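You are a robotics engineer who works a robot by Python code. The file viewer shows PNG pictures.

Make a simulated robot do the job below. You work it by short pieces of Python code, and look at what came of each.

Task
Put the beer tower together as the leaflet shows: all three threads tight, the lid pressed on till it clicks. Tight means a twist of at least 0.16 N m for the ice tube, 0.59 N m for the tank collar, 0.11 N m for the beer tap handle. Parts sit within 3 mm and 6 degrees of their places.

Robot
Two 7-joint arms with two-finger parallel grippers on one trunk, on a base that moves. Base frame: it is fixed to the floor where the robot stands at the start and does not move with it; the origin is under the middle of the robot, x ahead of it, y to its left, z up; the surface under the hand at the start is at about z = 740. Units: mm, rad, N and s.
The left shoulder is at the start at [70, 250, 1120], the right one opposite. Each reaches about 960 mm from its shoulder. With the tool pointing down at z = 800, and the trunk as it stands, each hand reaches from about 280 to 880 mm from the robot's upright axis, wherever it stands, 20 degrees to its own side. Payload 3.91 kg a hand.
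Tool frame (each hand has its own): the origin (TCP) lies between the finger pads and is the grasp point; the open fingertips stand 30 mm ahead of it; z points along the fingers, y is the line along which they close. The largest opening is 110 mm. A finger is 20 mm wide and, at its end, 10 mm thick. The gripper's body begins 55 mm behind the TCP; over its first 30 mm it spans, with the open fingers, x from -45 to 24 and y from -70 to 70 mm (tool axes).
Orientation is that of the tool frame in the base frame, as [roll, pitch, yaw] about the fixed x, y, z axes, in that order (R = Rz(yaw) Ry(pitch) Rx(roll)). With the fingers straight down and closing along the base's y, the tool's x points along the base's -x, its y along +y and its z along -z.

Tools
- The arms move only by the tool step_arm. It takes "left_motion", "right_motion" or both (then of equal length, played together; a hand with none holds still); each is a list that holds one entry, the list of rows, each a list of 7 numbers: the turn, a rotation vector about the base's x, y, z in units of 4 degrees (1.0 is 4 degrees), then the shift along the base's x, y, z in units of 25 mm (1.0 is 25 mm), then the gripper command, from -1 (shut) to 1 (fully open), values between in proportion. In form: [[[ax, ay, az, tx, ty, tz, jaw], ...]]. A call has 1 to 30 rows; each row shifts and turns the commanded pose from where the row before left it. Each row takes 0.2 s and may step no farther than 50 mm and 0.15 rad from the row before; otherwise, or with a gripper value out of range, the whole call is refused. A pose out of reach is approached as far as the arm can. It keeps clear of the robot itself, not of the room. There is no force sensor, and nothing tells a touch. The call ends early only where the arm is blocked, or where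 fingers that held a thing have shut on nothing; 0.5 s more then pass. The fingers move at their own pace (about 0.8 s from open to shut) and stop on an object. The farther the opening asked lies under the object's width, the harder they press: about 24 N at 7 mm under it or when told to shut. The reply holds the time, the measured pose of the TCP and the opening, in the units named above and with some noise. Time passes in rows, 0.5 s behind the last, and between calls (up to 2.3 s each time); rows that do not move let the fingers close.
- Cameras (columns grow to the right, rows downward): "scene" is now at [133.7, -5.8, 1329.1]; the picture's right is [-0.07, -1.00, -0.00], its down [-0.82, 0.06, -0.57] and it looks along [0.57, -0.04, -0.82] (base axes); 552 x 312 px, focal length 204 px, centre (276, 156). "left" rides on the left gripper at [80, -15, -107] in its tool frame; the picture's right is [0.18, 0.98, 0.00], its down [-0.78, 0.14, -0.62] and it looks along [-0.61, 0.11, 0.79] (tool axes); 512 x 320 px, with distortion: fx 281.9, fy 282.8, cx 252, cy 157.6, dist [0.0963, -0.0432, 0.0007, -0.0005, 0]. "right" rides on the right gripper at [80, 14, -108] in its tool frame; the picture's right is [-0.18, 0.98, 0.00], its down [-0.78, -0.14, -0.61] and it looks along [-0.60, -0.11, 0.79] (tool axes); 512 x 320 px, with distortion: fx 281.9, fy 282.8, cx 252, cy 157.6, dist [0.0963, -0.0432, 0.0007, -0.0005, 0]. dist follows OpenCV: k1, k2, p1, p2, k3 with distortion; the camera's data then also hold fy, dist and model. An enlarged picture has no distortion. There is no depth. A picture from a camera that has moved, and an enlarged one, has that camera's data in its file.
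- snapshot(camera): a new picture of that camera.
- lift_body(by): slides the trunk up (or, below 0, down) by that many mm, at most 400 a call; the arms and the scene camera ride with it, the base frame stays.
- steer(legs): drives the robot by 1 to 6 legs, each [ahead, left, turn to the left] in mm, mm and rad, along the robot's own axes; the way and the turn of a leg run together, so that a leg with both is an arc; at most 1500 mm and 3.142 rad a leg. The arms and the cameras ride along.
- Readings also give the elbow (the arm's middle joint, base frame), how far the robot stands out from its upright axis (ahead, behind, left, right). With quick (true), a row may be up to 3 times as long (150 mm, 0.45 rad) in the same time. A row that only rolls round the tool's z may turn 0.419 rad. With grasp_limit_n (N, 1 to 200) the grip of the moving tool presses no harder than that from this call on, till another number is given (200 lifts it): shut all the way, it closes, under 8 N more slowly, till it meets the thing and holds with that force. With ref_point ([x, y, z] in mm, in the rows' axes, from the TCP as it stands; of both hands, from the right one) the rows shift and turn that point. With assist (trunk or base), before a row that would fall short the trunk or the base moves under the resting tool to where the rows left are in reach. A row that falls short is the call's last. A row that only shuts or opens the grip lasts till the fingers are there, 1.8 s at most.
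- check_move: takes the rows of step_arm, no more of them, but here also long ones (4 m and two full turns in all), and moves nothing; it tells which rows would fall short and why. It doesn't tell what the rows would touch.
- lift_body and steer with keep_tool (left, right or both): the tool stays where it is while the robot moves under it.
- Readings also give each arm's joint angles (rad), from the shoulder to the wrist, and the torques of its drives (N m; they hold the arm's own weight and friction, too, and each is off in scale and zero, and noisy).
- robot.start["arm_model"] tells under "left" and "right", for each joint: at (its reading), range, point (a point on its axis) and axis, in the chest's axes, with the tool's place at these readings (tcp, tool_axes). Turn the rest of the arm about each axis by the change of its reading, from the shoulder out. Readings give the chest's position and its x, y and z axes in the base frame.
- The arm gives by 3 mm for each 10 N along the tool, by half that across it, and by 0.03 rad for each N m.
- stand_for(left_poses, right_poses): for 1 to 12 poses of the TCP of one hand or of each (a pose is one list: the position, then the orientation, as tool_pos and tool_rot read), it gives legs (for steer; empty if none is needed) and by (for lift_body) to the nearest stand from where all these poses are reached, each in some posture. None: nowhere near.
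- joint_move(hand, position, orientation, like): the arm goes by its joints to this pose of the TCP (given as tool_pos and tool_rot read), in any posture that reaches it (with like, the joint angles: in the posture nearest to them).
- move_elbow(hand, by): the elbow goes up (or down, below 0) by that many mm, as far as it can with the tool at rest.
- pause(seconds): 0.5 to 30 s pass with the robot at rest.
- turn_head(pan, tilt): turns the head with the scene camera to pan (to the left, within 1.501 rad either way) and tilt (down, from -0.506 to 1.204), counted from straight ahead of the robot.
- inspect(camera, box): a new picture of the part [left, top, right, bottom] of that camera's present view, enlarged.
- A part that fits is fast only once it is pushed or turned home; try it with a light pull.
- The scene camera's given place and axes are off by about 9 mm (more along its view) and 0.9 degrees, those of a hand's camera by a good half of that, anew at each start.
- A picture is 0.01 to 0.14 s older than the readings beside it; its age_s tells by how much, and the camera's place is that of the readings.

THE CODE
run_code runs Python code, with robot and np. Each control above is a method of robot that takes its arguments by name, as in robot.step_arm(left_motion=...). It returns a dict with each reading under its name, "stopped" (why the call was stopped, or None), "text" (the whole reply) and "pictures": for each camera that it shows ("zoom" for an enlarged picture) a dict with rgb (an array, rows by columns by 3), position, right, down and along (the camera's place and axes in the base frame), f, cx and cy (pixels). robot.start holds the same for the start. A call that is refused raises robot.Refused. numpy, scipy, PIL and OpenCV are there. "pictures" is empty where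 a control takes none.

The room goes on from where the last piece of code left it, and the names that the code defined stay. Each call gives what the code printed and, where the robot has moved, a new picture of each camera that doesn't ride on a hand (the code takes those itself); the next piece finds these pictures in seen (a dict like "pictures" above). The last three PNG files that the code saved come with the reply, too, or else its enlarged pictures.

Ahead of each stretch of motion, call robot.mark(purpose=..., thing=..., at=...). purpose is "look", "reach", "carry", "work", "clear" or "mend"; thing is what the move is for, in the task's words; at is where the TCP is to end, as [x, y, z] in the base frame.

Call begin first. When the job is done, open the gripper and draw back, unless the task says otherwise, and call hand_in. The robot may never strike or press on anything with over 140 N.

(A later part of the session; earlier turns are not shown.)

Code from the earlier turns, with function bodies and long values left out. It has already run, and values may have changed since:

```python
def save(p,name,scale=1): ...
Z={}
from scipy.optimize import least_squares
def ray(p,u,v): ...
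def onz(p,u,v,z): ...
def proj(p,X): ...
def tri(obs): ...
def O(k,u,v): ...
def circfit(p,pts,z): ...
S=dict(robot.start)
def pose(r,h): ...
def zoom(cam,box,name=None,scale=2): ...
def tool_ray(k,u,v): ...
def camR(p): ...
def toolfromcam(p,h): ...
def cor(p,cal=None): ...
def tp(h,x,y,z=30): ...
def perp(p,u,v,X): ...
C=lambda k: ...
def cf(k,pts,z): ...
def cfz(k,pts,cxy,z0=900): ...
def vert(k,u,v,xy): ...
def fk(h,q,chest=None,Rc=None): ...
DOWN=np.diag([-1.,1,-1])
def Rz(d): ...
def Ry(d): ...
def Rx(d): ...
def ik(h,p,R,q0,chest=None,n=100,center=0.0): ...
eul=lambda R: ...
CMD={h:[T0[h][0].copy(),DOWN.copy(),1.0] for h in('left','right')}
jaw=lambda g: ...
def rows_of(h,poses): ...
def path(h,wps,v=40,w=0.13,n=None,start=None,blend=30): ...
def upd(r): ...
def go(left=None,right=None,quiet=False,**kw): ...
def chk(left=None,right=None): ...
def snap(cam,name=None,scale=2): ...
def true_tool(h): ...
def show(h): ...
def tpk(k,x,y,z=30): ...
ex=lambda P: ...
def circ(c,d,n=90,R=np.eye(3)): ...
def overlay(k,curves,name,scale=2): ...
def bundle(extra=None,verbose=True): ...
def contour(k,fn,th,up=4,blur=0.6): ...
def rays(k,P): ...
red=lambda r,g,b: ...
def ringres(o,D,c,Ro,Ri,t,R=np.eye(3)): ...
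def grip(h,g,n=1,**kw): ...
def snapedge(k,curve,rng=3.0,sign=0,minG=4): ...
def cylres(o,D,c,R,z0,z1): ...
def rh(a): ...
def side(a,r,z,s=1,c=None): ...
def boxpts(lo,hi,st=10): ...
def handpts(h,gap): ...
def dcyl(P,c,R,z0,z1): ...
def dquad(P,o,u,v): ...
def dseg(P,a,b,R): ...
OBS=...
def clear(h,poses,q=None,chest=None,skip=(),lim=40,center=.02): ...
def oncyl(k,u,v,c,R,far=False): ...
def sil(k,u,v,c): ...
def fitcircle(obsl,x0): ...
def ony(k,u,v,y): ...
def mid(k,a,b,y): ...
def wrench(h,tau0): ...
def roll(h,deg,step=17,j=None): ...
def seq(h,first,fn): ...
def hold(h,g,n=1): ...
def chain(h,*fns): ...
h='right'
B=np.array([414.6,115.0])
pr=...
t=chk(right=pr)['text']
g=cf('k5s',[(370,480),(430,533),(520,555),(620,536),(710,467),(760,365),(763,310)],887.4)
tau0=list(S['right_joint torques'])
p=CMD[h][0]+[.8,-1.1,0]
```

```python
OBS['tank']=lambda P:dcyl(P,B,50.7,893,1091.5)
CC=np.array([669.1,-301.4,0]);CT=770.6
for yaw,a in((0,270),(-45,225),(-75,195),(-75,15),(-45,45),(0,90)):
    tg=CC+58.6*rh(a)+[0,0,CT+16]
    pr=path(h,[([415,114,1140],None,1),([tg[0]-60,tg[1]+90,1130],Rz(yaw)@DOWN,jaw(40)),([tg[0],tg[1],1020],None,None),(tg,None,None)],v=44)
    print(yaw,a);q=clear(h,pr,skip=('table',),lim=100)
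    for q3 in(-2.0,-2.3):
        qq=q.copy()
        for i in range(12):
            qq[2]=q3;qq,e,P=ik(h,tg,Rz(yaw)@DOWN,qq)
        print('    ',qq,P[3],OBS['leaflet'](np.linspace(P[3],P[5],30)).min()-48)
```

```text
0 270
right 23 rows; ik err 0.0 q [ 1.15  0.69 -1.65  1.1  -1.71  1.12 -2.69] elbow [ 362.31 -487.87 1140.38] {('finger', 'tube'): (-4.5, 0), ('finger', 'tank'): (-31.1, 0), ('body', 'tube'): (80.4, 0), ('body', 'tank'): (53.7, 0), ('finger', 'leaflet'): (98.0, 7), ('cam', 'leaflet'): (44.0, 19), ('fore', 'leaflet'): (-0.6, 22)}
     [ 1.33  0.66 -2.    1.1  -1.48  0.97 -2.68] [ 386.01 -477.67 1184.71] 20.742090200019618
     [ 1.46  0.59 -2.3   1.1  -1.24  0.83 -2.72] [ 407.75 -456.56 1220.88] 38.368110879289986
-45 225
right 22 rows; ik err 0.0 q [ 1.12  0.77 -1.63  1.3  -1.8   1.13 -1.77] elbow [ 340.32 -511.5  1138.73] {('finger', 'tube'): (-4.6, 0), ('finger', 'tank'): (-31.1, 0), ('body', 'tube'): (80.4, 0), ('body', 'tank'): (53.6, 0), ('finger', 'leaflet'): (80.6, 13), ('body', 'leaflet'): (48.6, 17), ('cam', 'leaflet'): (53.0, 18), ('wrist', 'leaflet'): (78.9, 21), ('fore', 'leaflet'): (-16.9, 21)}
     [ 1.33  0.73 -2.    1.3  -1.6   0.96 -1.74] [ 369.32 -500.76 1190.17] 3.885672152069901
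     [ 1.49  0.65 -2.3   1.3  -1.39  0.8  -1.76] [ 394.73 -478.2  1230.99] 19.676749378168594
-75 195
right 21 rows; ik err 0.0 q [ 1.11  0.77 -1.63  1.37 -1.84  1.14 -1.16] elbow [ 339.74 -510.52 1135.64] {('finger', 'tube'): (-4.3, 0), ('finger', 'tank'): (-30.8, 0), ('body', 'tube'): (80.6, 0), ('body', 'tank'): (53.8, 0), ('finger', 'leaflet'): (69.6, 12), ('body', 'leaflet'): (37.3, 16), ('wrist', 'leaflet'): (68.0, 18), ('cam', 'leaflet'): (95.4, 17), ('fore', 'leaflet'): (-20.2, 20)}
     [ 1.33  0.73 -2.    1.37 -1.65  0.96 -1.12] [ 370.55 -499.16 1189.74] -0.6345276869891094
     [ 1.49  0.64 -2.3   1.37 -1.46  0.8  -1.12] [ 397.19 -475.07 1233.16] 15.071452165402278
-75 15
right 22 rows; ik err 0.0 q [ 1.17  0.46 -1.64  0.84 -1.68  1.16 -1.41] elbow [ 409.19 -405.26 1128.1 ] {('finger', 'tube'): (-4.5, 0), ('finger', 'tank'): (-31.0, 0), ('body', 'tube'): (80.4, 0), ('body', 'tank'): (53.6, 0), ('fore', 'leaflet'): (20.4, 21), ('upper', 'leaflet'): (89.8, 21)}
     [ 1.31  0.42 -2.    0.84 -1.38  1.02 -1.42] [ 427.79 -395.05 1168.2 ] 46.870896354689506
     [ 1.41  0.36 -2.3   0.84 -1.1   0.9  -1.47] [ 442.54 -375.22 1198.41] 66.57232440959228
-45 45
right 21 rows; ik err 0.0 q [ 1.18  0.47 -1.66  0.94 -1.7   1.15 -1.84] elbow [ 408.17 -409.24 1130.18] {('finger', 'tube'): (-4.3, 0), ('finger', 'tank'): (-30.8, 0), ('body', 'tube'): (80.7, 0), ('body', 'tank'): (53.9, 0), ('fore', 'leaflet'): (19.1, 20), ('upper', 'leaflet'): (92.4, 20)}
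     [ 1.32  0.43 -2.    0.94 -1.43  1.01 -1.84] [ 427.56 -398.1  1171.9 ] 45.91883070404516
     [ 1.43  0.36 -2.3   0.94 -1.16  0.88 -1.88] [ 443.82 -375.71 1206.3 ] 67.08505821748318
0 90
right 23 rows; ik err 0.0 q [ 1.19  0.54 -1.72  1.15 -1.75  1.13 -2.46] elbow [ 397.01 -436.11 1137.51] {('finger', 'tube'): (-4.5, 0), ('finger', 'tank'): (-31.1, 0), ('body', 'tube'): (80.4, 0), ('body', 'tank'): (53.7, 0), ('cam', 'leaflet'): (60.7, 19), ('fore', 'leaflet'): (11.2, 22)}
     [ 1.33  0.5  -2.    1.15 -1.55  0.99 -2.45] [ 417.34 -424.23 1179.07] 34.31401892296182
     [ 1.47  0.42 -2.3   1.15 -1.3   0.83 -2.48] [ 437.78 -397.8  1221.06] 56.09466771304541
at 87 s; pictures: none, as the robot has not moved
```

```python
robot.mark(purpose='clear',thing='tank',at=[415,114,1140])
r=grip(h,110,quiet=True)
tg=CC+58.6*rh(15)+[0,0,CT+16]
pr=path(h,[([414.8,114,1148],None,None),([470,70,1150],None,None),([690,-215,1050],None,jaw(50)),([tg[0],tg[1],880],None,jaw(44))],v=43,blend=22)
q=clear(h,pr,lim=100)
robot.mark(purpose='reach',thing='tank collar',at=[float(v) for v in tg])
r=go(right=pr)
Z['c2']=snap('right','a.png');Z['c2s']=zoom('scene',[290,60,500,179],'b.png');Z['k7s']=zoom('scene',[160,130,290,204],'c.png')
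```

```text
right 19 rows; ik err 0.0 q [ 1.32  0.56 -1.66  1.06 -1.65  1.26 -1.31] elbow [ 407.74 -443.97 1182.15] {('finger', 'tube'): (35.4, 0), ('finger', 'tank'): (4.1, 0), ('body', 'tube'): (80.0, 0), ('body', 'tank'): (53.2, 0), ('cam', 'tank'): (99.9, 0), ('finger', 'leaflet'): (95.5, 8), ('fore', 'leaflet'): (84.0, 18)}
right t 91.3 cmd [ 725.7  -286.23  880.  ] err [-0.2  -0.77 -0.4 ] [-0.11  0.37  0.2 ] | by cam [-0.14 -0.68  0.1 ] [-0.06  0.44  0.33] gap 44.8 
   q [ 1.4   0.56 -1.83  1.08 -1.54  1.19 -1.3 ] tau [28.51, 1.86, 8.41, -0.77, 0.03, -0.23, -0.04] elbow [412.9, -446.6, 1205.7]
at 91 s; pictures: scene, a.png, b.png, c.png
```

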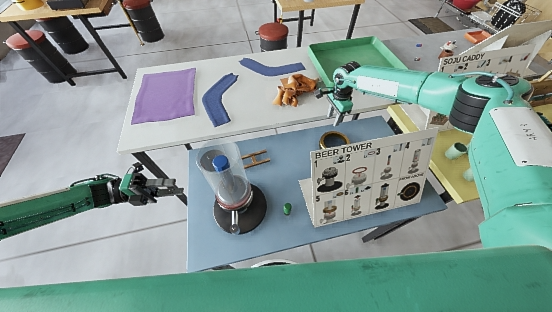

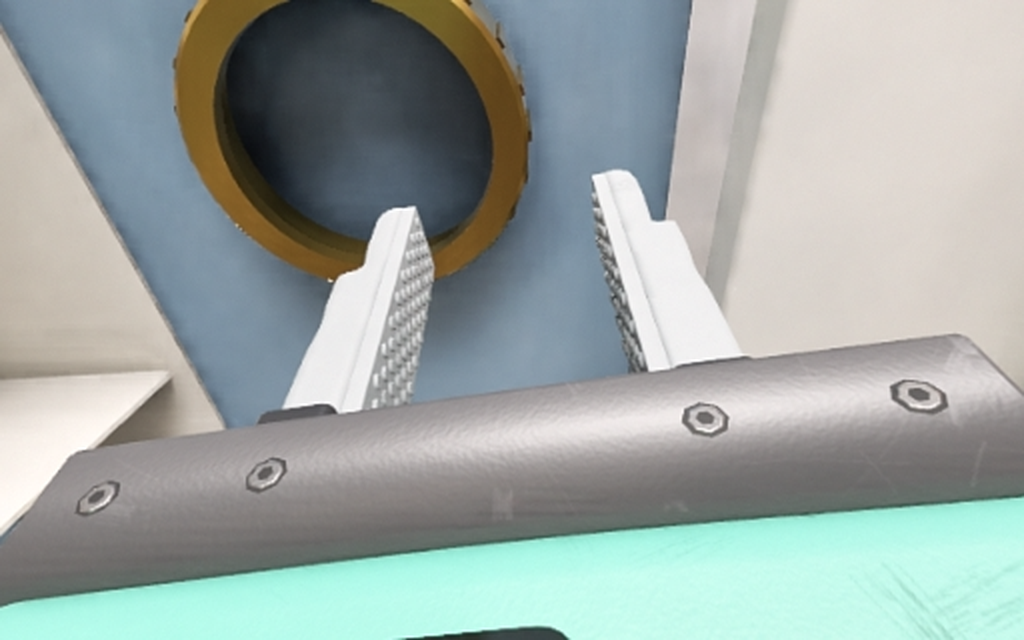

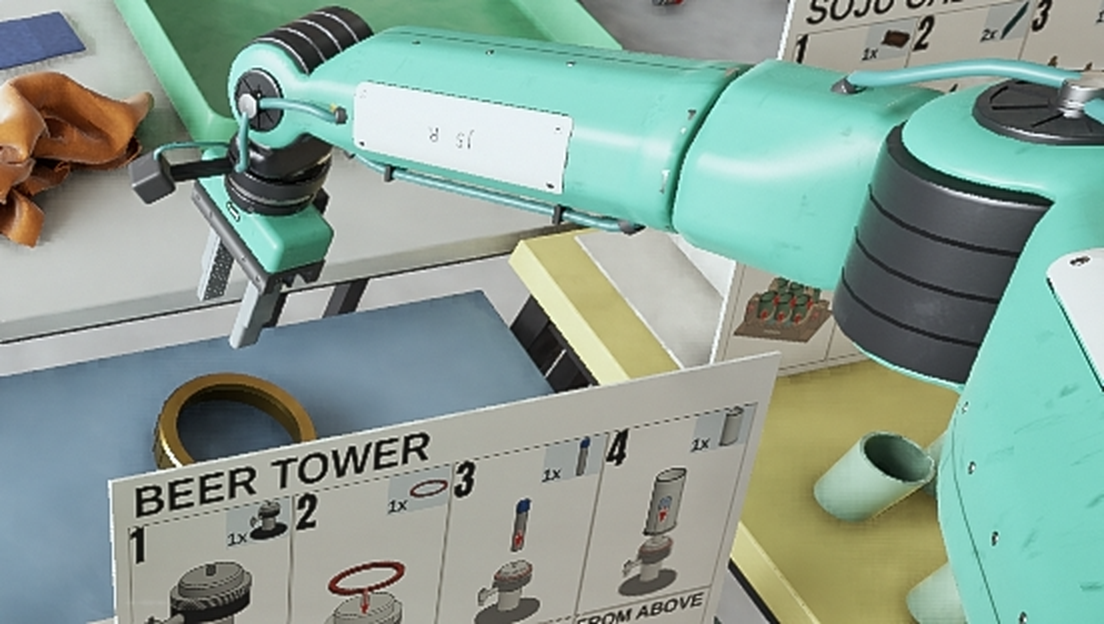

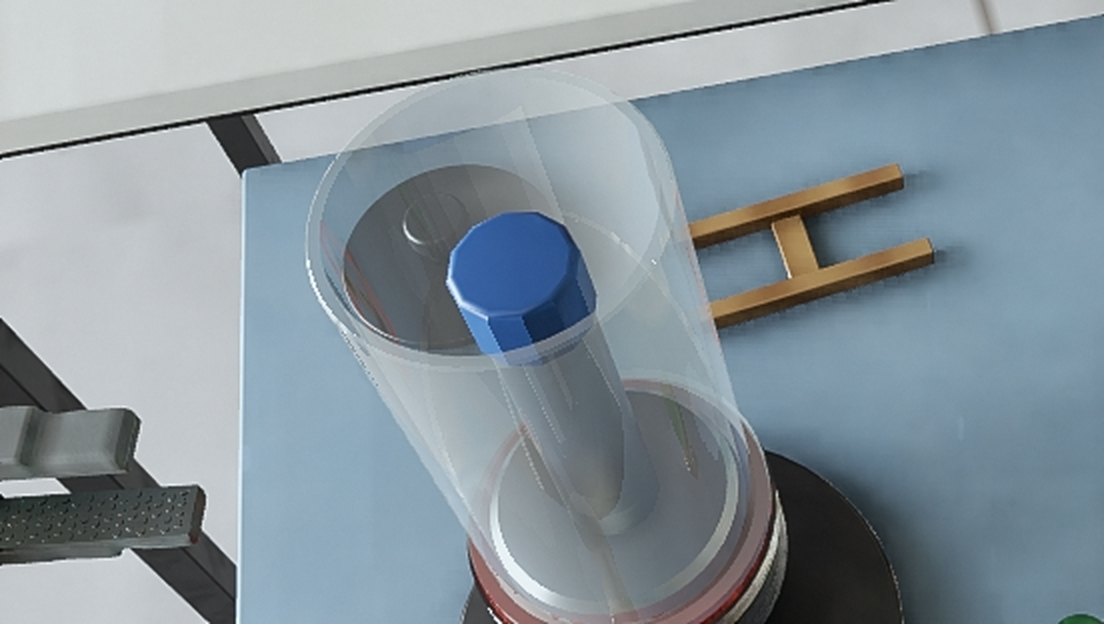

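```python
Z['c2z']=zoom('right',[70,0,320,156],'a.png')
print(cf('c2',[(213,95),(232,25),(245,195),(310,250),(360,264),(470,222),(493,150),(465,65),(410,15)],CT))
pr=path(h,[(tg+[.2,.6,0],Ry(-.15)@CMD[h][1],jaw(32))],v=30)
clear(h,pr,lim=100,skip=('table',));print(chk(right=pr)['text'])
print('tank top',cf('k7s',[(305,250),(340,150),(430,80),(520,65),(620,100),(680,200),(655,280),(560,350),(460,370),(360,343)],1091.5))
```

```text
(array([ 668.05, -301.72]), 106.0, 1.38)
right 5 rows; ik err 0.0 q [ 1.18  0.46 -1.65  0.85 -1.68  1.14 -1.4 ] elbow [ 409.47 -408.71 1130.04] {('fore', 'leaflet'): (21.3, 4), ('upper', 'leaflet'): (91.5, 4)}
every row is in reach
tank top (array([414.89, 115.11]), 103.3, 2.2)
at 91 s; pictures: scene, a.png
```

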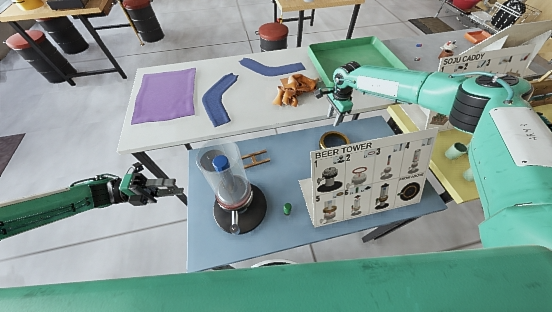

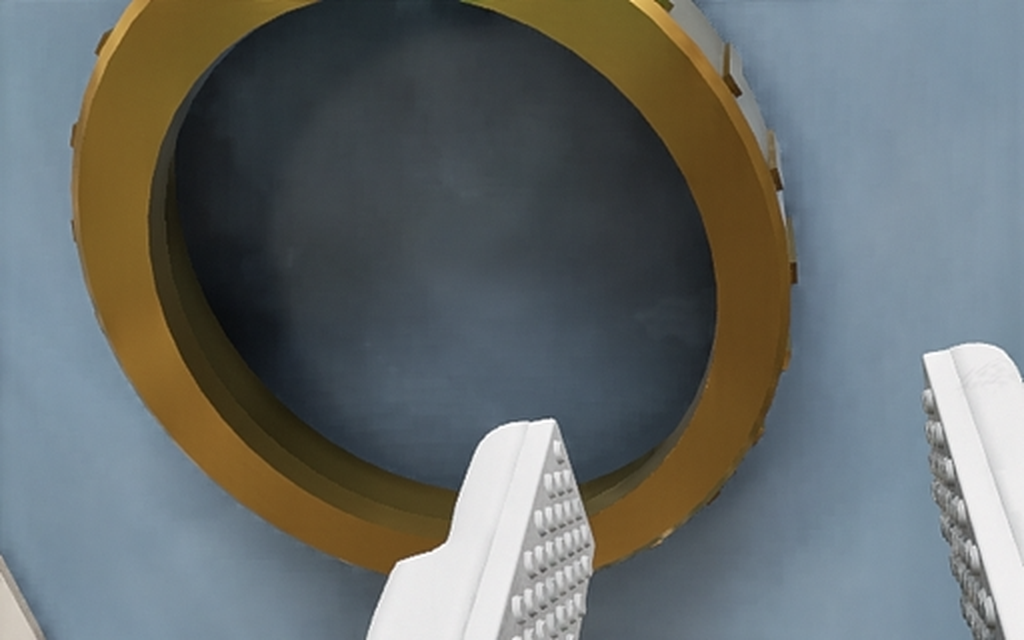

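```python
x,e=fitcircle([('c2z',[(148,225),(172,115),(235,22),(185,365),(270,470),(400,533),(660,465),(718,300),(680,165),(590,65),(480,8)]),('tk1',[(738,365),(840,284),(974,385)]),('c1',[(271,370),(330,243),(505,180),(680,238),(745,360),(690,490),(510,561),(335,500)])],[668,-301,767,52]);print(x,e)
CC=np.array([x[0],x[1],0]);tg=CC+58.6*rh(15)+[0,0,CT+15]
r=robot.move_elbow(hand='right',by=45);upd(r);print(r['stopped']);show(h)
pr=path(h,[(tg+[.2,.6,0],Ry(-.15)@CMD[h][1],jaw(32))],v=30)
r=go(right=pr)
t,R,P,A=fk(h,S['right_joint angles']);print('forearm',OBS['leaflet'](np.linspace(P[3],P[5],30)).min()-48)
Z['c3']=snap('right','a.png')
```

```text
[ 668.85 -301.43  771.7    52.23] 0.63
None
right t 92.3 cmd [ 725.7  -286.23  880.  ] err [-0.4   0.43 -0.4 ] [-0.15  0.3   0.2 ] | by cam [0.83 0.54 0.68] [-0.1   0.31  0.34] gap 44.8 
   q [ 1.55  0.5  -2.15  1.08 -1.28  1.04 -1.33] tau [28.22, 0.76, 8.03, -2.47, 0.01, -0.11, -0.06] elbow [427.5, -428.6, 1252.8]
right t 93.9 cmd [ 725.66 -285.67  785.6 ] err [2.24 1.17 0.2 ] [-0.27  0.24  0.25] | by cam [ 1.29  0.36 -0.66] [-0.26  0.23  0.25] gap 31.8 
   q [ 1.37  0.41 -2.12  0.88 -1.29  0.96 -1.41] tau [29.19, 1.2, 6.27, -2.76, 0.06, -0.26, 0.01] elbow [431.7, -397.8, 1181.3]
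forearm 57.70616699416483
at 94 s; pictures: scene, a.png
```

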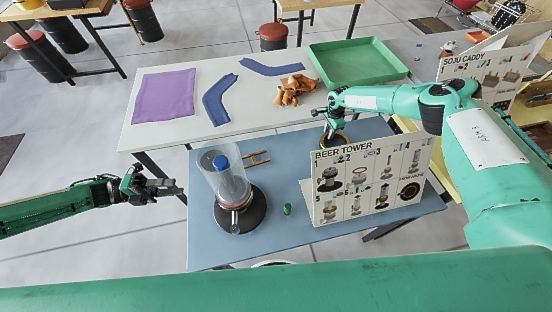

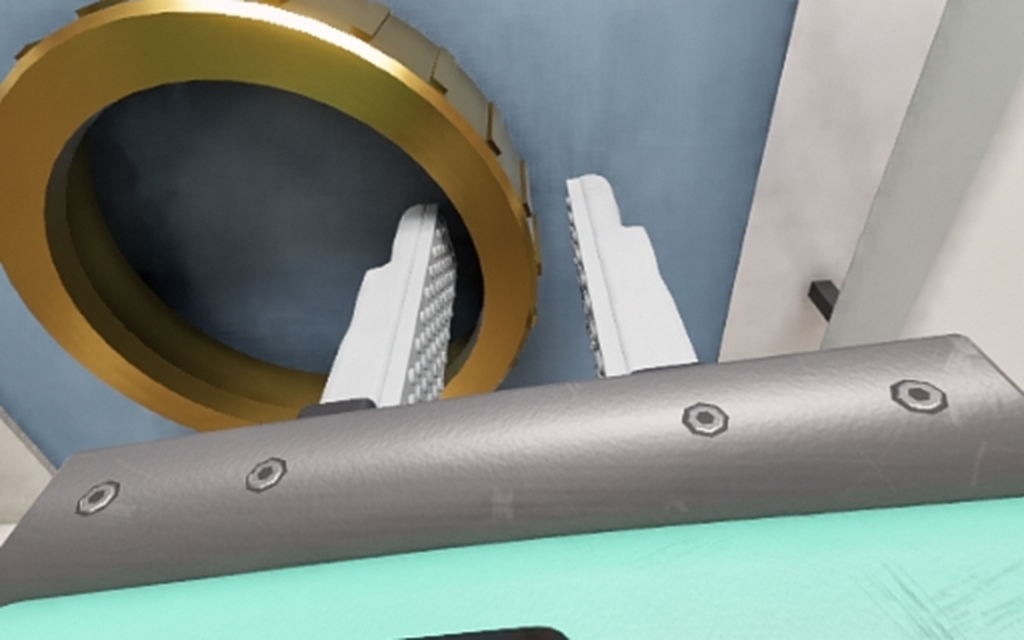

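```python
r=grip(h,0,grasp_limit_n=200)
tau0=list(S['right_joint torques'])
Z['c4']=snap('right')
if 10<S['right_finger_gap']<19:
    tg=np.r_[B,0]+58.6*rh(15)
    pr=path(h,[([725,-283,890],None,None),([680,-140,1110],None,None),(tg+[25,-25,1190],None,None),(tg+[0,0,1172],None,None)],v=38,blend=35)
    clear(h,pr,skip=('table',),center=0)
    p,R=side(90,135,1092)
    pl=path('left',[(p,R,jaw(56))],n=12);pl=[tuple(CMD['left'])]*(len(pr)-12)+pl
    clear('left',pl)
    t=chk(left=pl,right=pr)['text'];print(t)
    if 'every row' in t:
        robot.mark(purpose='carry',thing='tank collar',at=[float(tg[0]),float(tg[1]),1124])
        r=go(left=pl,right=pr)
Z['c5']=snap('right','a.png');Z['c5l']=snap('left','b.png');Z['c5s']=zoom('scene',[130,105,280,190],'c.png')
```

```text
right t 94.5 cmd [ 725.66 -285.67  785.6 ] err [2.34 0.97 0.5 ] [-0.27  0.24  0.25] | by cam [ 1.4   0.19 -0.5 ] [-0.31  0.22  0.32] gap 14.4 
   q [ 1.37  0.41 -2.12  0.87 -1.29  0.96 -1.41] tau [28.3, 1.09, 6.59, -2.32, 0.23, -0.2, -0.02] elbow [433.3, -395.7, 1183.9]
right 22 rows; ik err 0.0 q [ 2.08 -0.01 -1.87  1.63 -1.07  1.27 -0.34] elbow [ 421.97 -224.19 1462.04] {}
left 22 rows; ik err 0.0 q [ 0.42  1.38 -0.83  2.06 -0.16  0.94 -0.32] elbow [ 120.27  641.42 1192.6 ] {}
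every row is in reach
left t 99.9 cmd [ 414.6  250.  1092. ] err [ 0.3 -0.1  1.6] [ 0.01  0.06 -0.  ] | by cam [0.56 1.65 0.46] [0.02 0.   0.03] gap 54.9 
   q [ 1.17  1.43 -1.64  2.08  0.01  0.93 -0.48] tau [13.53, 5.43, 6.02, 3.17, 0.73, 0.14, -0.04] elbow [136.3, 643.1, 1236.6]
right t 99.9 cmd [ 471.2   130.17 1172.  ] err [0.9  1.63 0.5 ] [ 0.1  -0.02  0.08] | by cam [1.2  1.42 0.92] [0.05 0.02 0.23] gap 14.4 
   q [ 2.1  -0.01 -1.88  1.64 -1.05  1.26 -0.35] tau [22.63, 5.45, 9.1, -5.17, 0.21, -0.15, -0.1] elbow [418.3, -223.5, 1466.9]
at 100 s; pictures: scene, a.png, b.png, c.png
```

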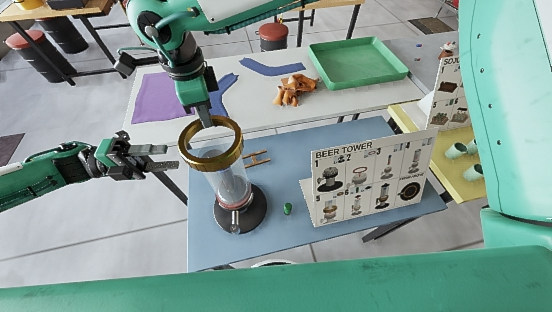

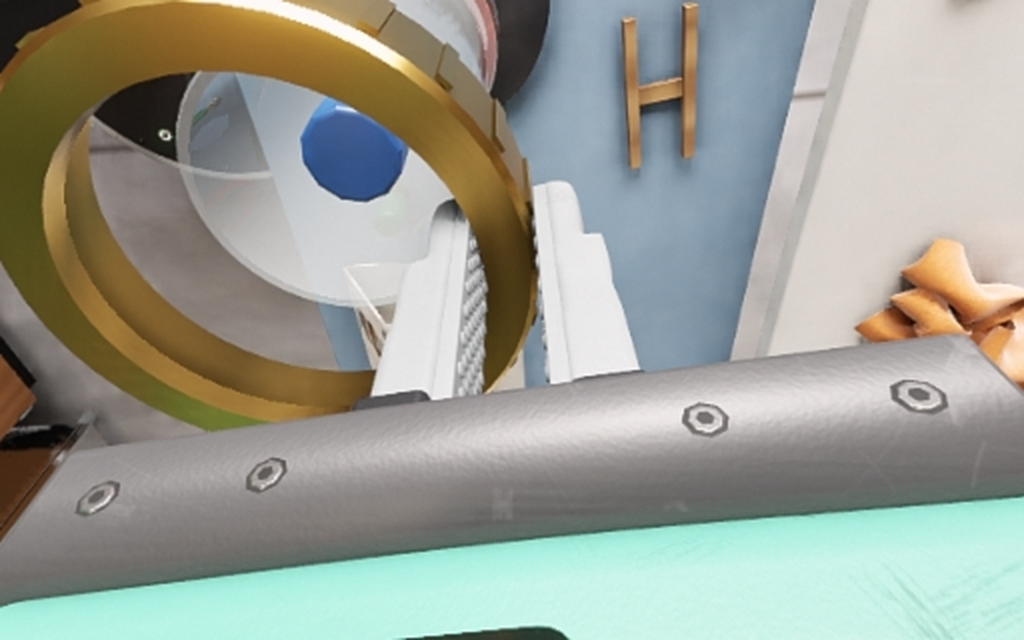

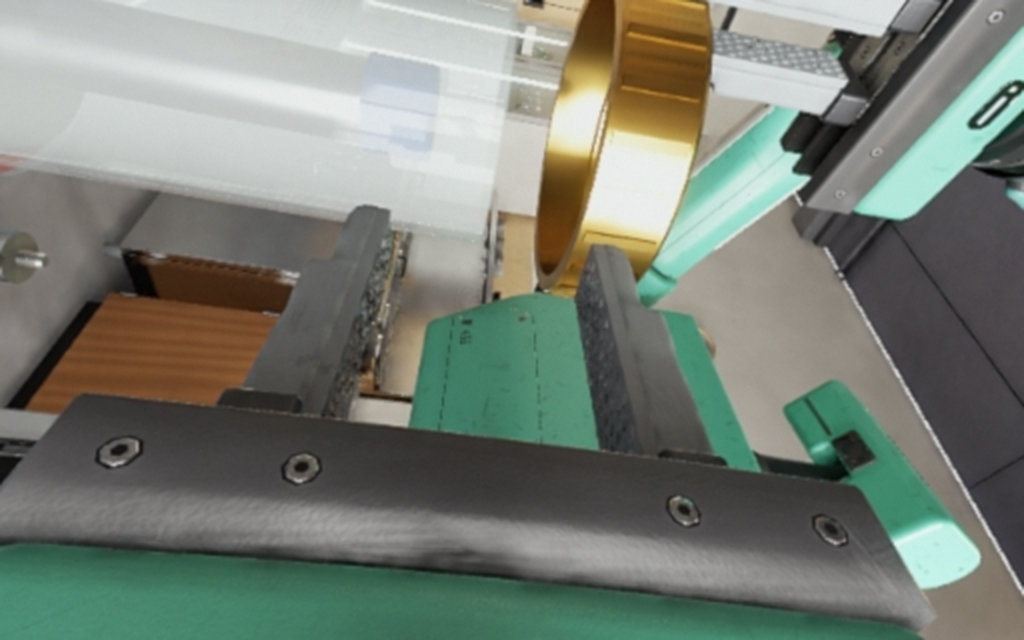

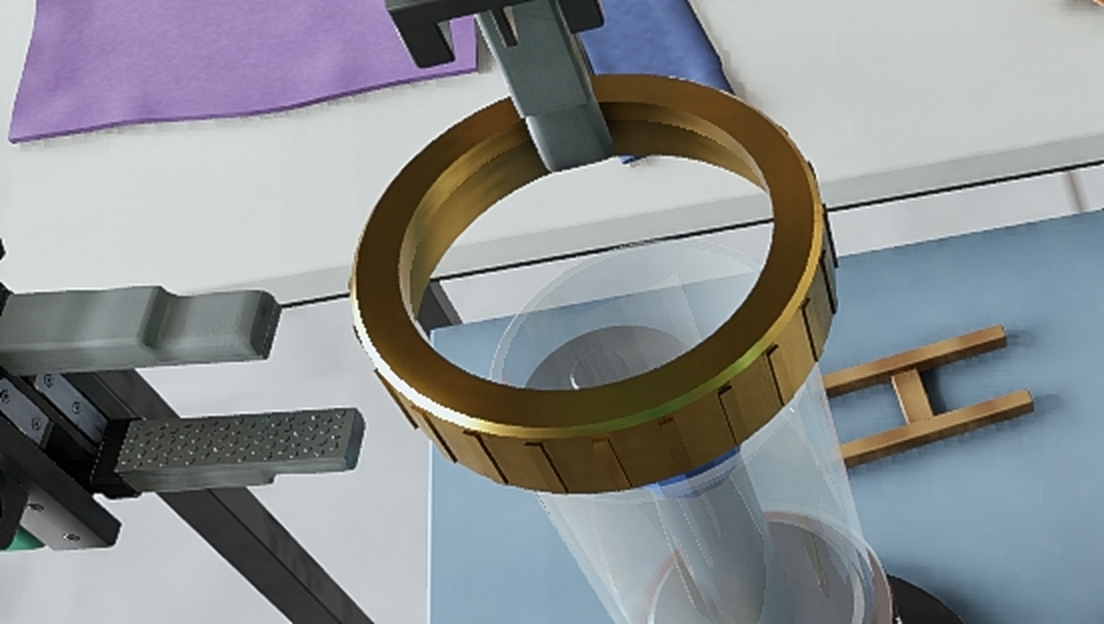

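```python
def fitrings(ob,x0,tilt=True):
    # ob: (pic, pts(2x), radius, dz)
    R_=[(rays(k,np.array(p)/2),r_,dz) for k,p,r_,dz in ob]
    def f(x):
        Rr=Rx(x[3])@Ry(x[4]);return np.concatenate([cylres((o-x[:3])@Rr,D@Rr,np.zeros(2),r_,dz,dz) for (o,D),r_,dz in R_]+[x[3:5]*(0.01 if tilt else 100)])
    s=least_squares(f,list(x0)+[0,0],loss='soft_l1',f_scale=.4);return s.x,round(float(np.abs(s.fun).mean()),2)
x,e=fitrings([('c5',[(41,205),(62,140),(120,89),(210,71),(320,91),(410,150),(465,230),(486,310),(70,300),(150,375),(230,412)],52.1,0),
('c5s',[(398,270),(425,195),(490,135),(640,102),(730,135),(775,215),(745,305),(660,368),(545,389),(450,365),(410,320)],52.1,0),('c5s',[(450,458),(510,486),(580,493),(660,480),(740,445),(800,385)],66.1,-31),('c5s',[(430,283),(480,215),(550,173),(660,155),(730,170)],58.8,-31)],[415,115,1158]);print(x,e)
Rr=Rx(x[3])@Ry(x[4])
def collar_curves(x):
    Rr=Rx(x[3])@Ry(x[4]);c=np.array(x[:3]);return [circ(c,104.2,R=Rr),circ(c-Rr[:,2]*31,132.2,R=Rr),circ(c-Rr[:,2]*2,132.2,R=Rr),circ([*B,1091.5],101.4)]
Z['c5lz']=zoom('left',[170,0,410,150])
overlay('c5lz',collar_curves(x),'a.png');overlay('c5s',collar_curves(x),'b.png');overlay('c5',collar_curves(x),'c.png')
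```

```text
[ 413.52  117.11 1157.6     0.23   -0.22] 0.45
at 100 s; pictures: a.png, b.png, c.png
```

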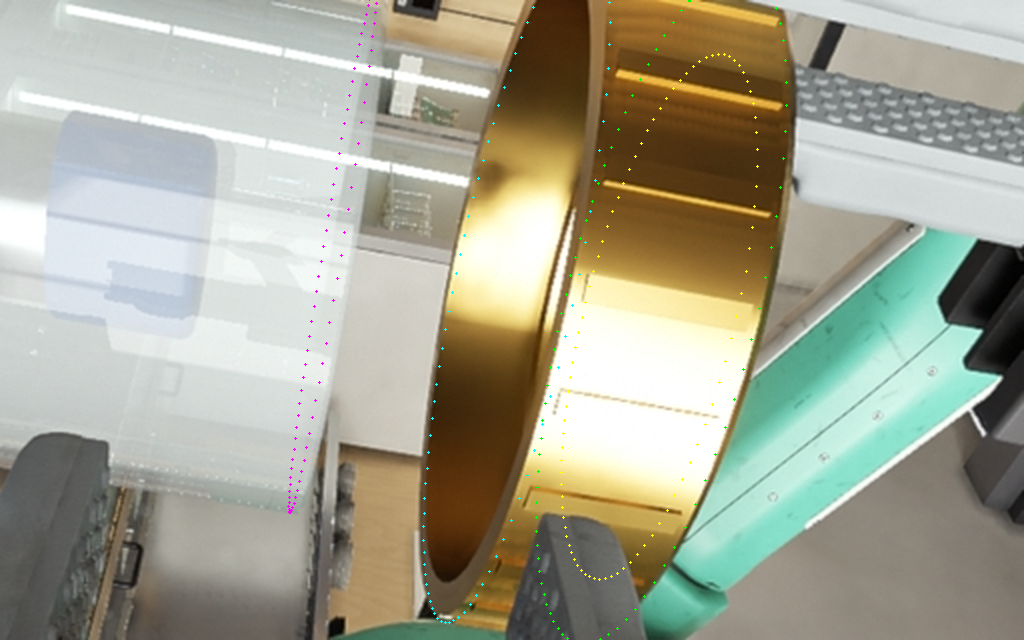

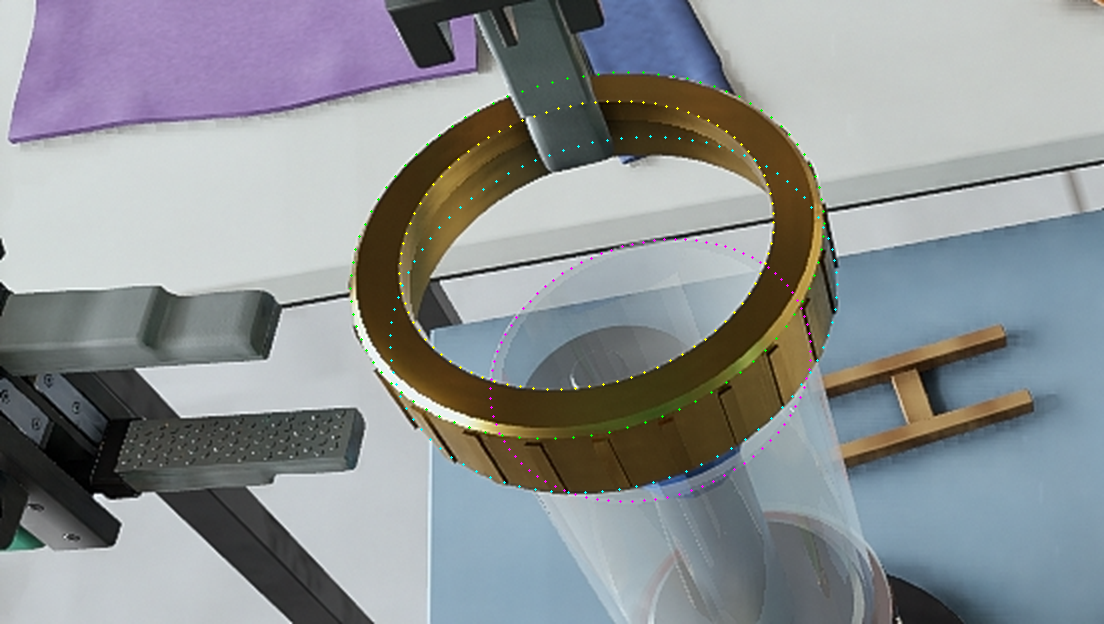

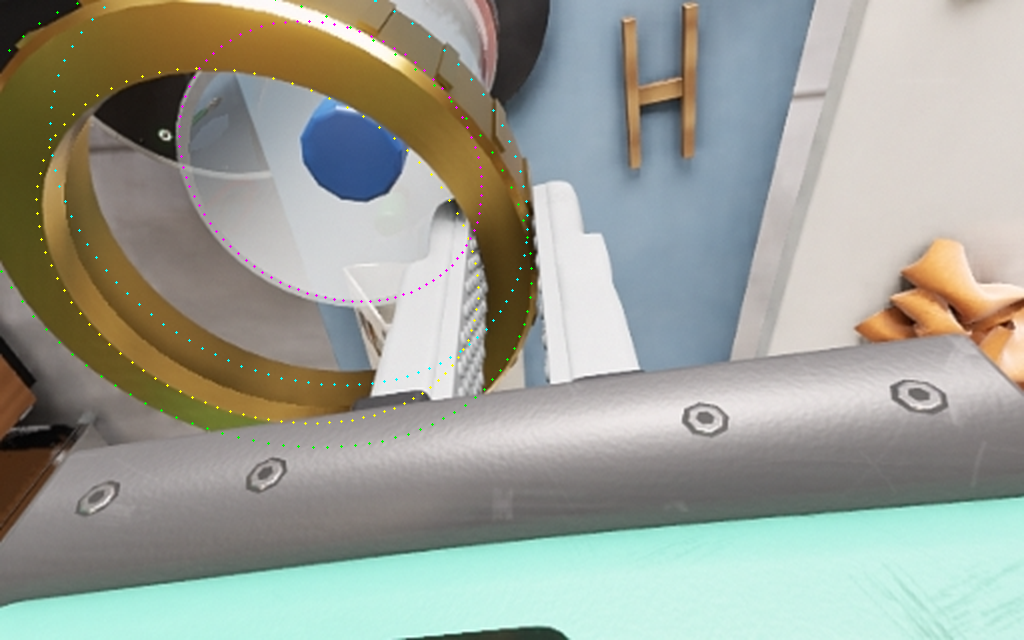

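```python
print(oncyl('c5lz',362,200,B,50.7),sil('c5lz',303,512,B))
OBS['tank']=lambda P:dcyl(P,B,50.7,893,1094.3)
pr=path(h,[(CMD[h][0]+[1.0,-1.8,-45.7],None,None)],v=20)
p,R=side(90,91,1095.2)
pl=[tuple(CMD['left'])]*2+path('left',[(p+[-.4,-.7,0],R,None)],v=12)
print(len(pr),len(pl))
r=go(left=pl,right=pr)
Z['c6']=snap('right','a.png');Z['c6l']=zoom('left',[150,30,360,161],'b.png');Z['c6s']=zoom('scene',[150,120,270,188],'c.png')
```

```text
[ 441.08  158.23 1093.4 ] (50.11, 1094.12)
5 8
left t 101.8 cmd [ 414.2  205.3 1095.2] err [-0.7 -0.1  1.9] [-0.05  0.11  0.06] | by cam [-0.47  1.33  0.17] [ 0.02  0.01 -0.09] gap 54.9 
   q [ 1.2   1.36 -1.68  2.13  0.03  0.8  -0.5 ] tau [14.14, 4.9, 5.69, 3.48, 0.7, 0.18, -0.05] elbow [162.2, 635.2, 1229.9]
right t 101.8 cmd [ 472.2   128.37 1126.3 ] err [0.2  2.13 1.1 ] [ 0.1  -0.02  0.08] | by cam [0.89 1.46 1.51] [0.19 0.12 0.15] gap 14.4 
   q [ 2.05 -0.03 -1.94  1.67 -1.1   1.18 -0.32] tau [22.62, 4.2, 9.5, -4.71, 0.17, -0.18, -0.03] elbow [430.8, -217.6, 1450.1]
at 102 s; pictures: scene, a.png, b.png, c.png
```

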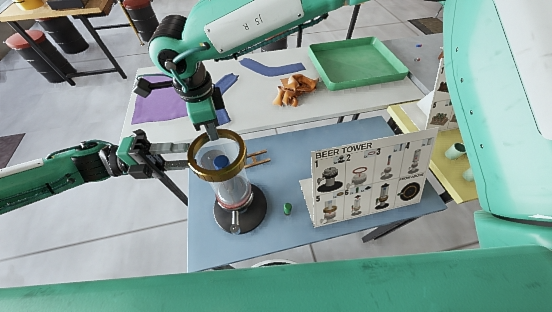

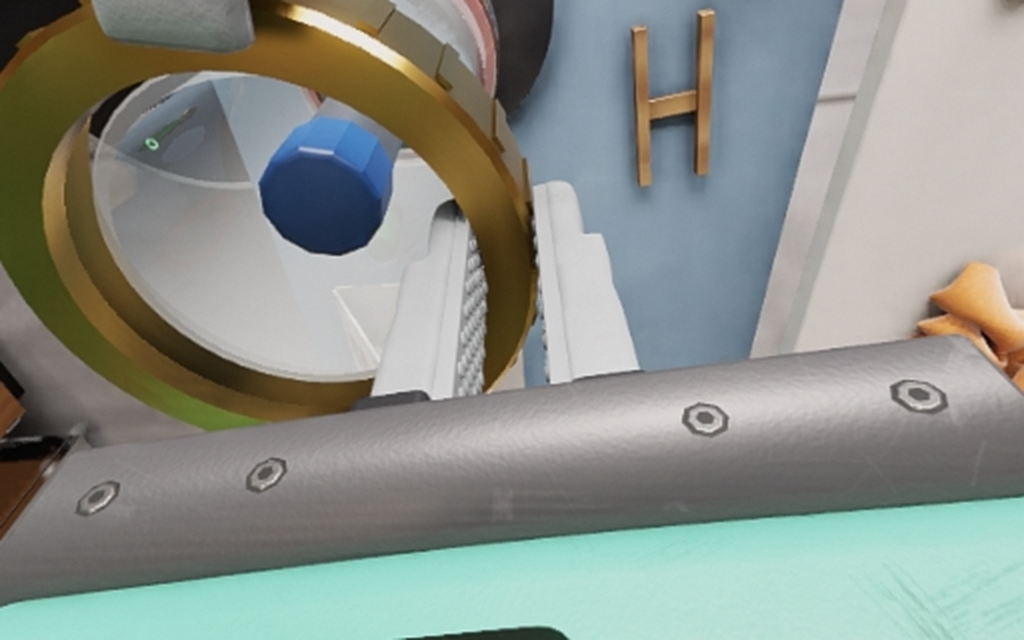

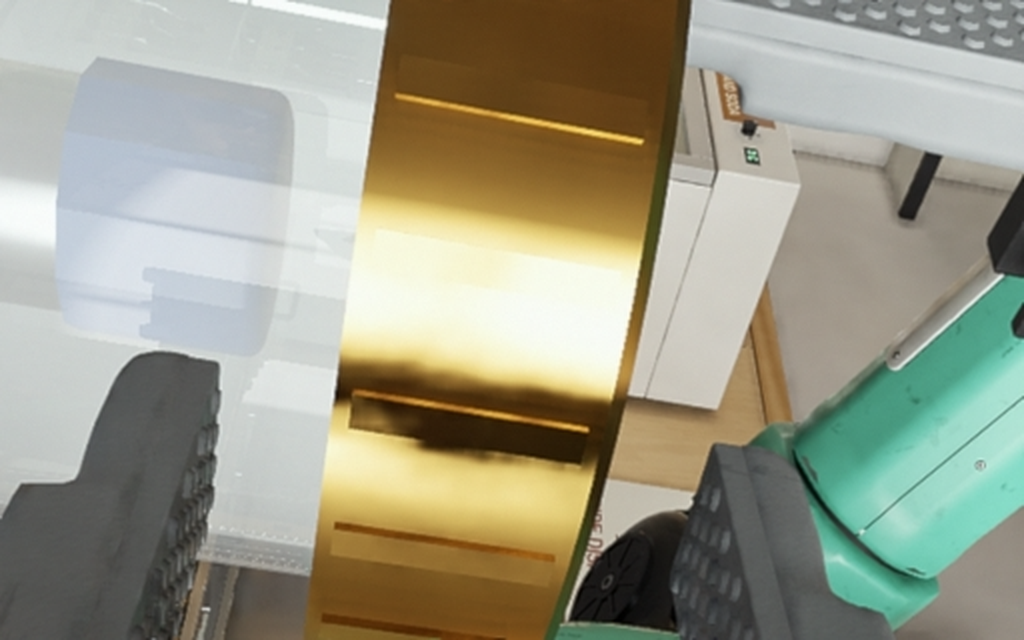

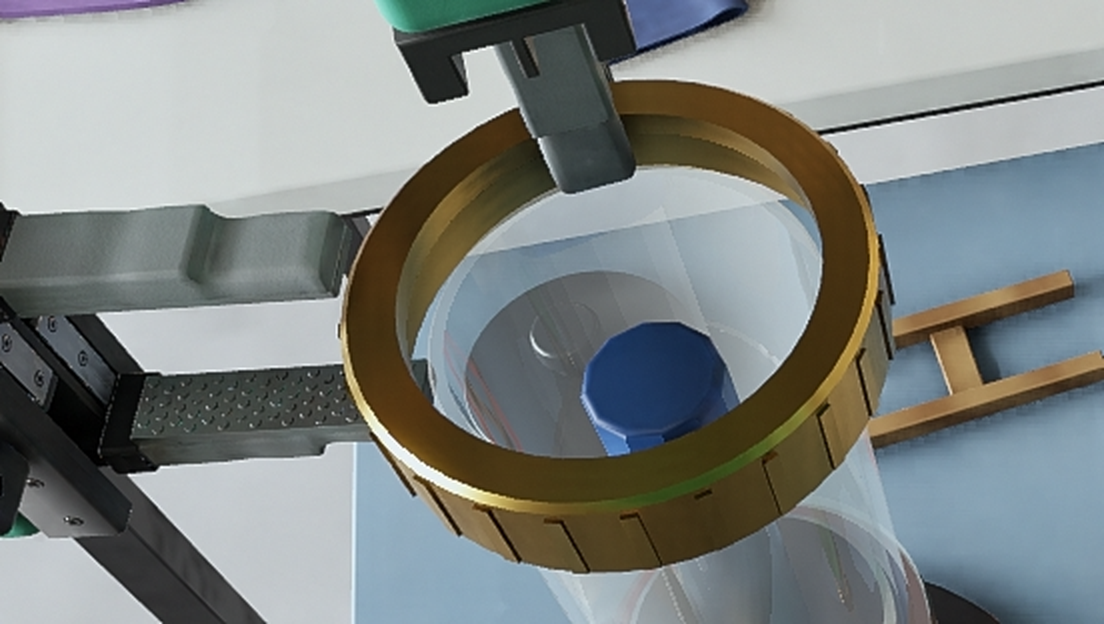

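```python
RP=[(41,205),(62,140),(120,89),(210,71),(320,91),(410,150),(465,230),(486,310),(70,300),(150,375),(230,412)]
print('collar z by left',oncyl('c6l',340,370,B,66.1),oncyl('c6l',375,80,B,66.1),oncyl('c6l',627,400,B,64.1),oncyl('c6l',682,100,B,64.1))
def refit(k,c,d,rng=3,arc=None):
    cv=circ(c,d,n=181)
    if arc: cv=np.roll(cv[:-1],-int(arc[0]/2),0)[:int((arc[1]-arc[0])/2)]
    P=snapedge(k,cv,rng);o,D=rays(k,P)
    s=least_squares(lambda x:cylres(o,D,x[:2],x[2],c[2],c[2]),[c[0],c[1],d/2],loss='cauchy',f_scale=.25);return s.x,len(P),round(float(np.median(np.abs(s.fun))),2)
for z in(1112,1113):print(z,refit('c6s',[414.5,115.3,z],104.2),refit('c6',[414.5,115.3,z],104.2))
t,R=toolfromcam(Z['c6l'],'left');print(t)
print('tips',onz(C('c6s'),338/2,298/2,t[2]+28.5),onz(C('c6s'),362/2,238/2,t[2]+28.5),onz(C('c6s'),427/2,361/2,t[2]-28.5))
print('tank rim',refit('k7s',[*B,1094],101.4),refit('c5',[*B,1094],101.4,arc=(170,290)))
print('cap',onz(C('c6s'),649/2,377/2,1064.5),onz(C('c6'),323/2,203/2,1064.5))
fing=np.array([t+R@np.array([a,b,30]) for b in(28.5,-28.5,37.5) for a in np.linspace(-10,10,9)])
overlay('c6s',[fing,circ([414.5,115.3,1112.5],104.2)],'a.png');overlay('c6',[fing],'b.png')
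```

```text
collar z by left [ 426.57  180.01 1080.32] [ 454.09  168.01 1079.66] [ 427.62  177.76 1112.35] [ 456.65  163.38 1112.31]
1112 (array([414.17, 115.24,  52.29]), 174, 0.13) (array([415.05, 114.78,  52.36]), 150, 0.16)
1113 (array([413.42, 114.94,  52.14]), 169, 0.12) (array([415.55, 115.41,  52.01]), 144, 0.16)
[ 413.73  206.63 1095.37]
tips [ 403.54  175.97 1123.87] [ 421.19  173.18 1123.87] [ 422.53  176.2  1066.87]
tank rim (array([413.81, 114.66,  50.36]), 151, 0.35) (array([414.88, 114.45,  50.94]), 59, 0.17)
cap [ 414.51  116.75 1064.5 ] [ 414.44  115.38 1064.5 ]
at 102 s; pictures: a.png, b.png
```

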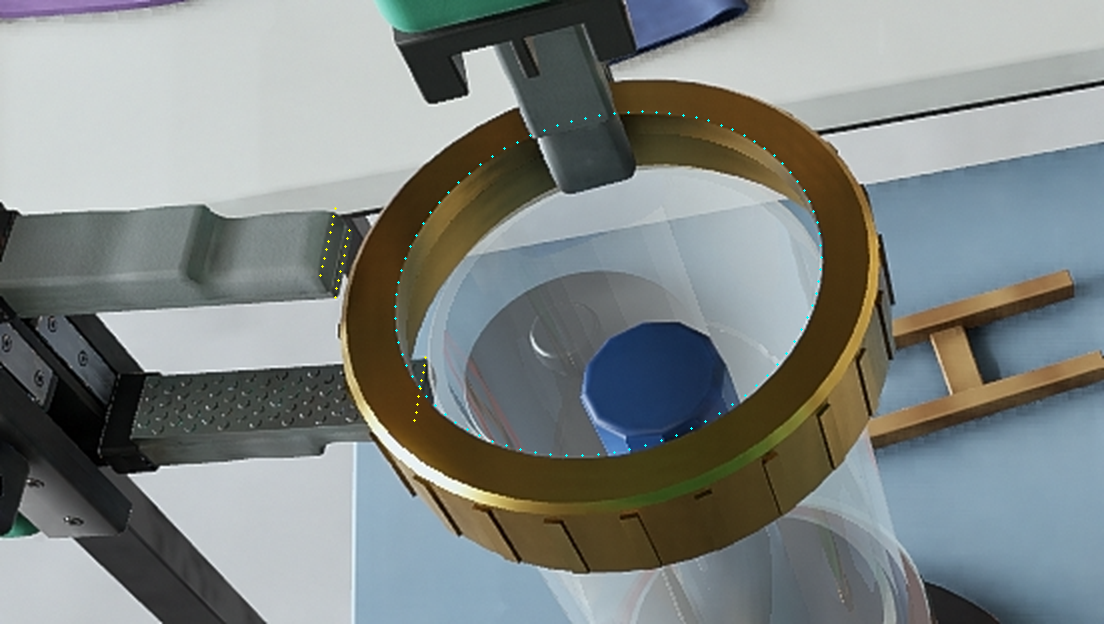

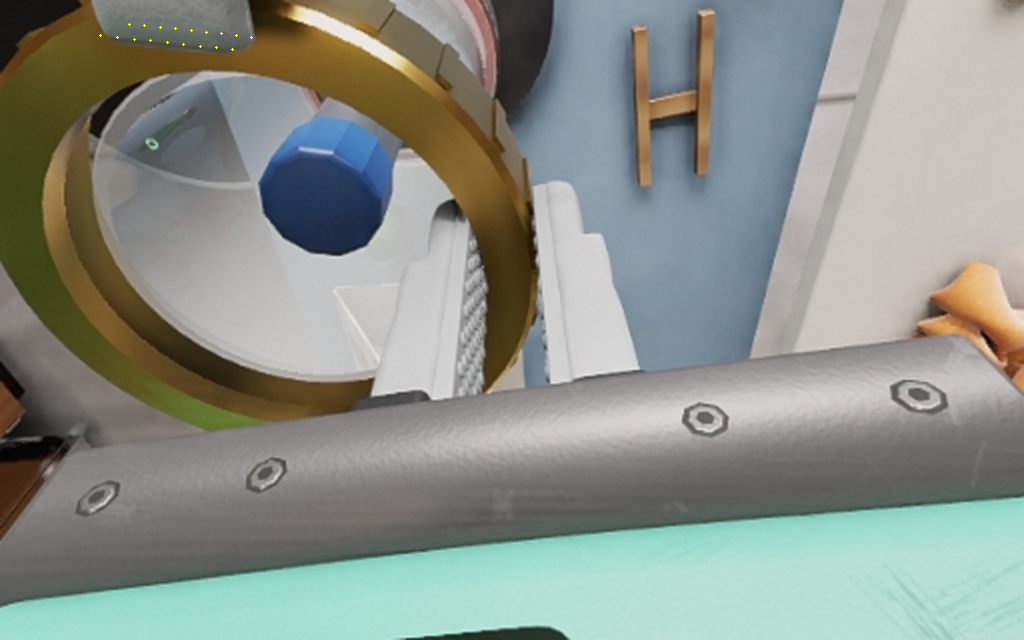

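```python
L='left'
r=go(left=chain(L,lambda:[(CMD[L][0]+[.5,-.9,.7],CMD[L][1],jaw(46))],lambda:hold(L,0)),grasp_limit_n=200)
Z['c7l']=zoom('left',[150,30,360,161],'a.png')
if 29<S['left_finger_gap']<34:
    r=grip(h,30)
    show(L)
Z['c8l']=zoom('left',[150,30,360,161],'b.png');Z['c8s']=zoom('scene',[150,120,270,188],'c.png');Z['c8']=snap('right')
```

```text
left t 102.8 cmd [ 414.7  204.4 1095.9] err [ 1.3 -0.6  0.6] [-0.16  0.11 -0.06] | by cam [0.73 1.46 1.01] [-0.1   0.02 -0.09] gap 31.8 
   q [ 1.2   1.36 -1.68  2.13  0.03  0.8  -0.49] tau [14.79, 4.12, 5.56, 2.79, 0.75, 0.14, -0.01] elbow [168.9, 637.2, 1230.1]
right t 103.4 cmd [ 472.2   128.37 1126.3 ] err [0.5  2.53 1.2 ] [-0.04  0.06  0.08] | by cam [0.89 1.53 1.52] [-0.09  0.01  0.07] gap 30.3 
   q [ 2.05 -0.03 -1.94  1.66 -1.1   1.18 -0.32] tau [21.66, 5.12, 8.94, -4.78, 0.16, -0.16, -0.14] elbow [425.3, -218.4, 1450.9]
left t 103.4 cmd [ 414.7  204.4 1095.9] err [ 1.5 -0.5  0.1] [0.01 0.23 0.06] | by cam [0.89 1.5  0.59] [ 0.08  0.11 -0.02] gap 31.8 
   q [ 1.2   1.36 -1.68  2.13  0.03  0.8  -0.49] tau [15.79, 4.93, 6.19, 3.95, 0.84, 0.41, 0.0] elbow [168.9, 637.2, 1230.1]
at 103 s; pictures: scene, a.png, b.png, c.png
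```

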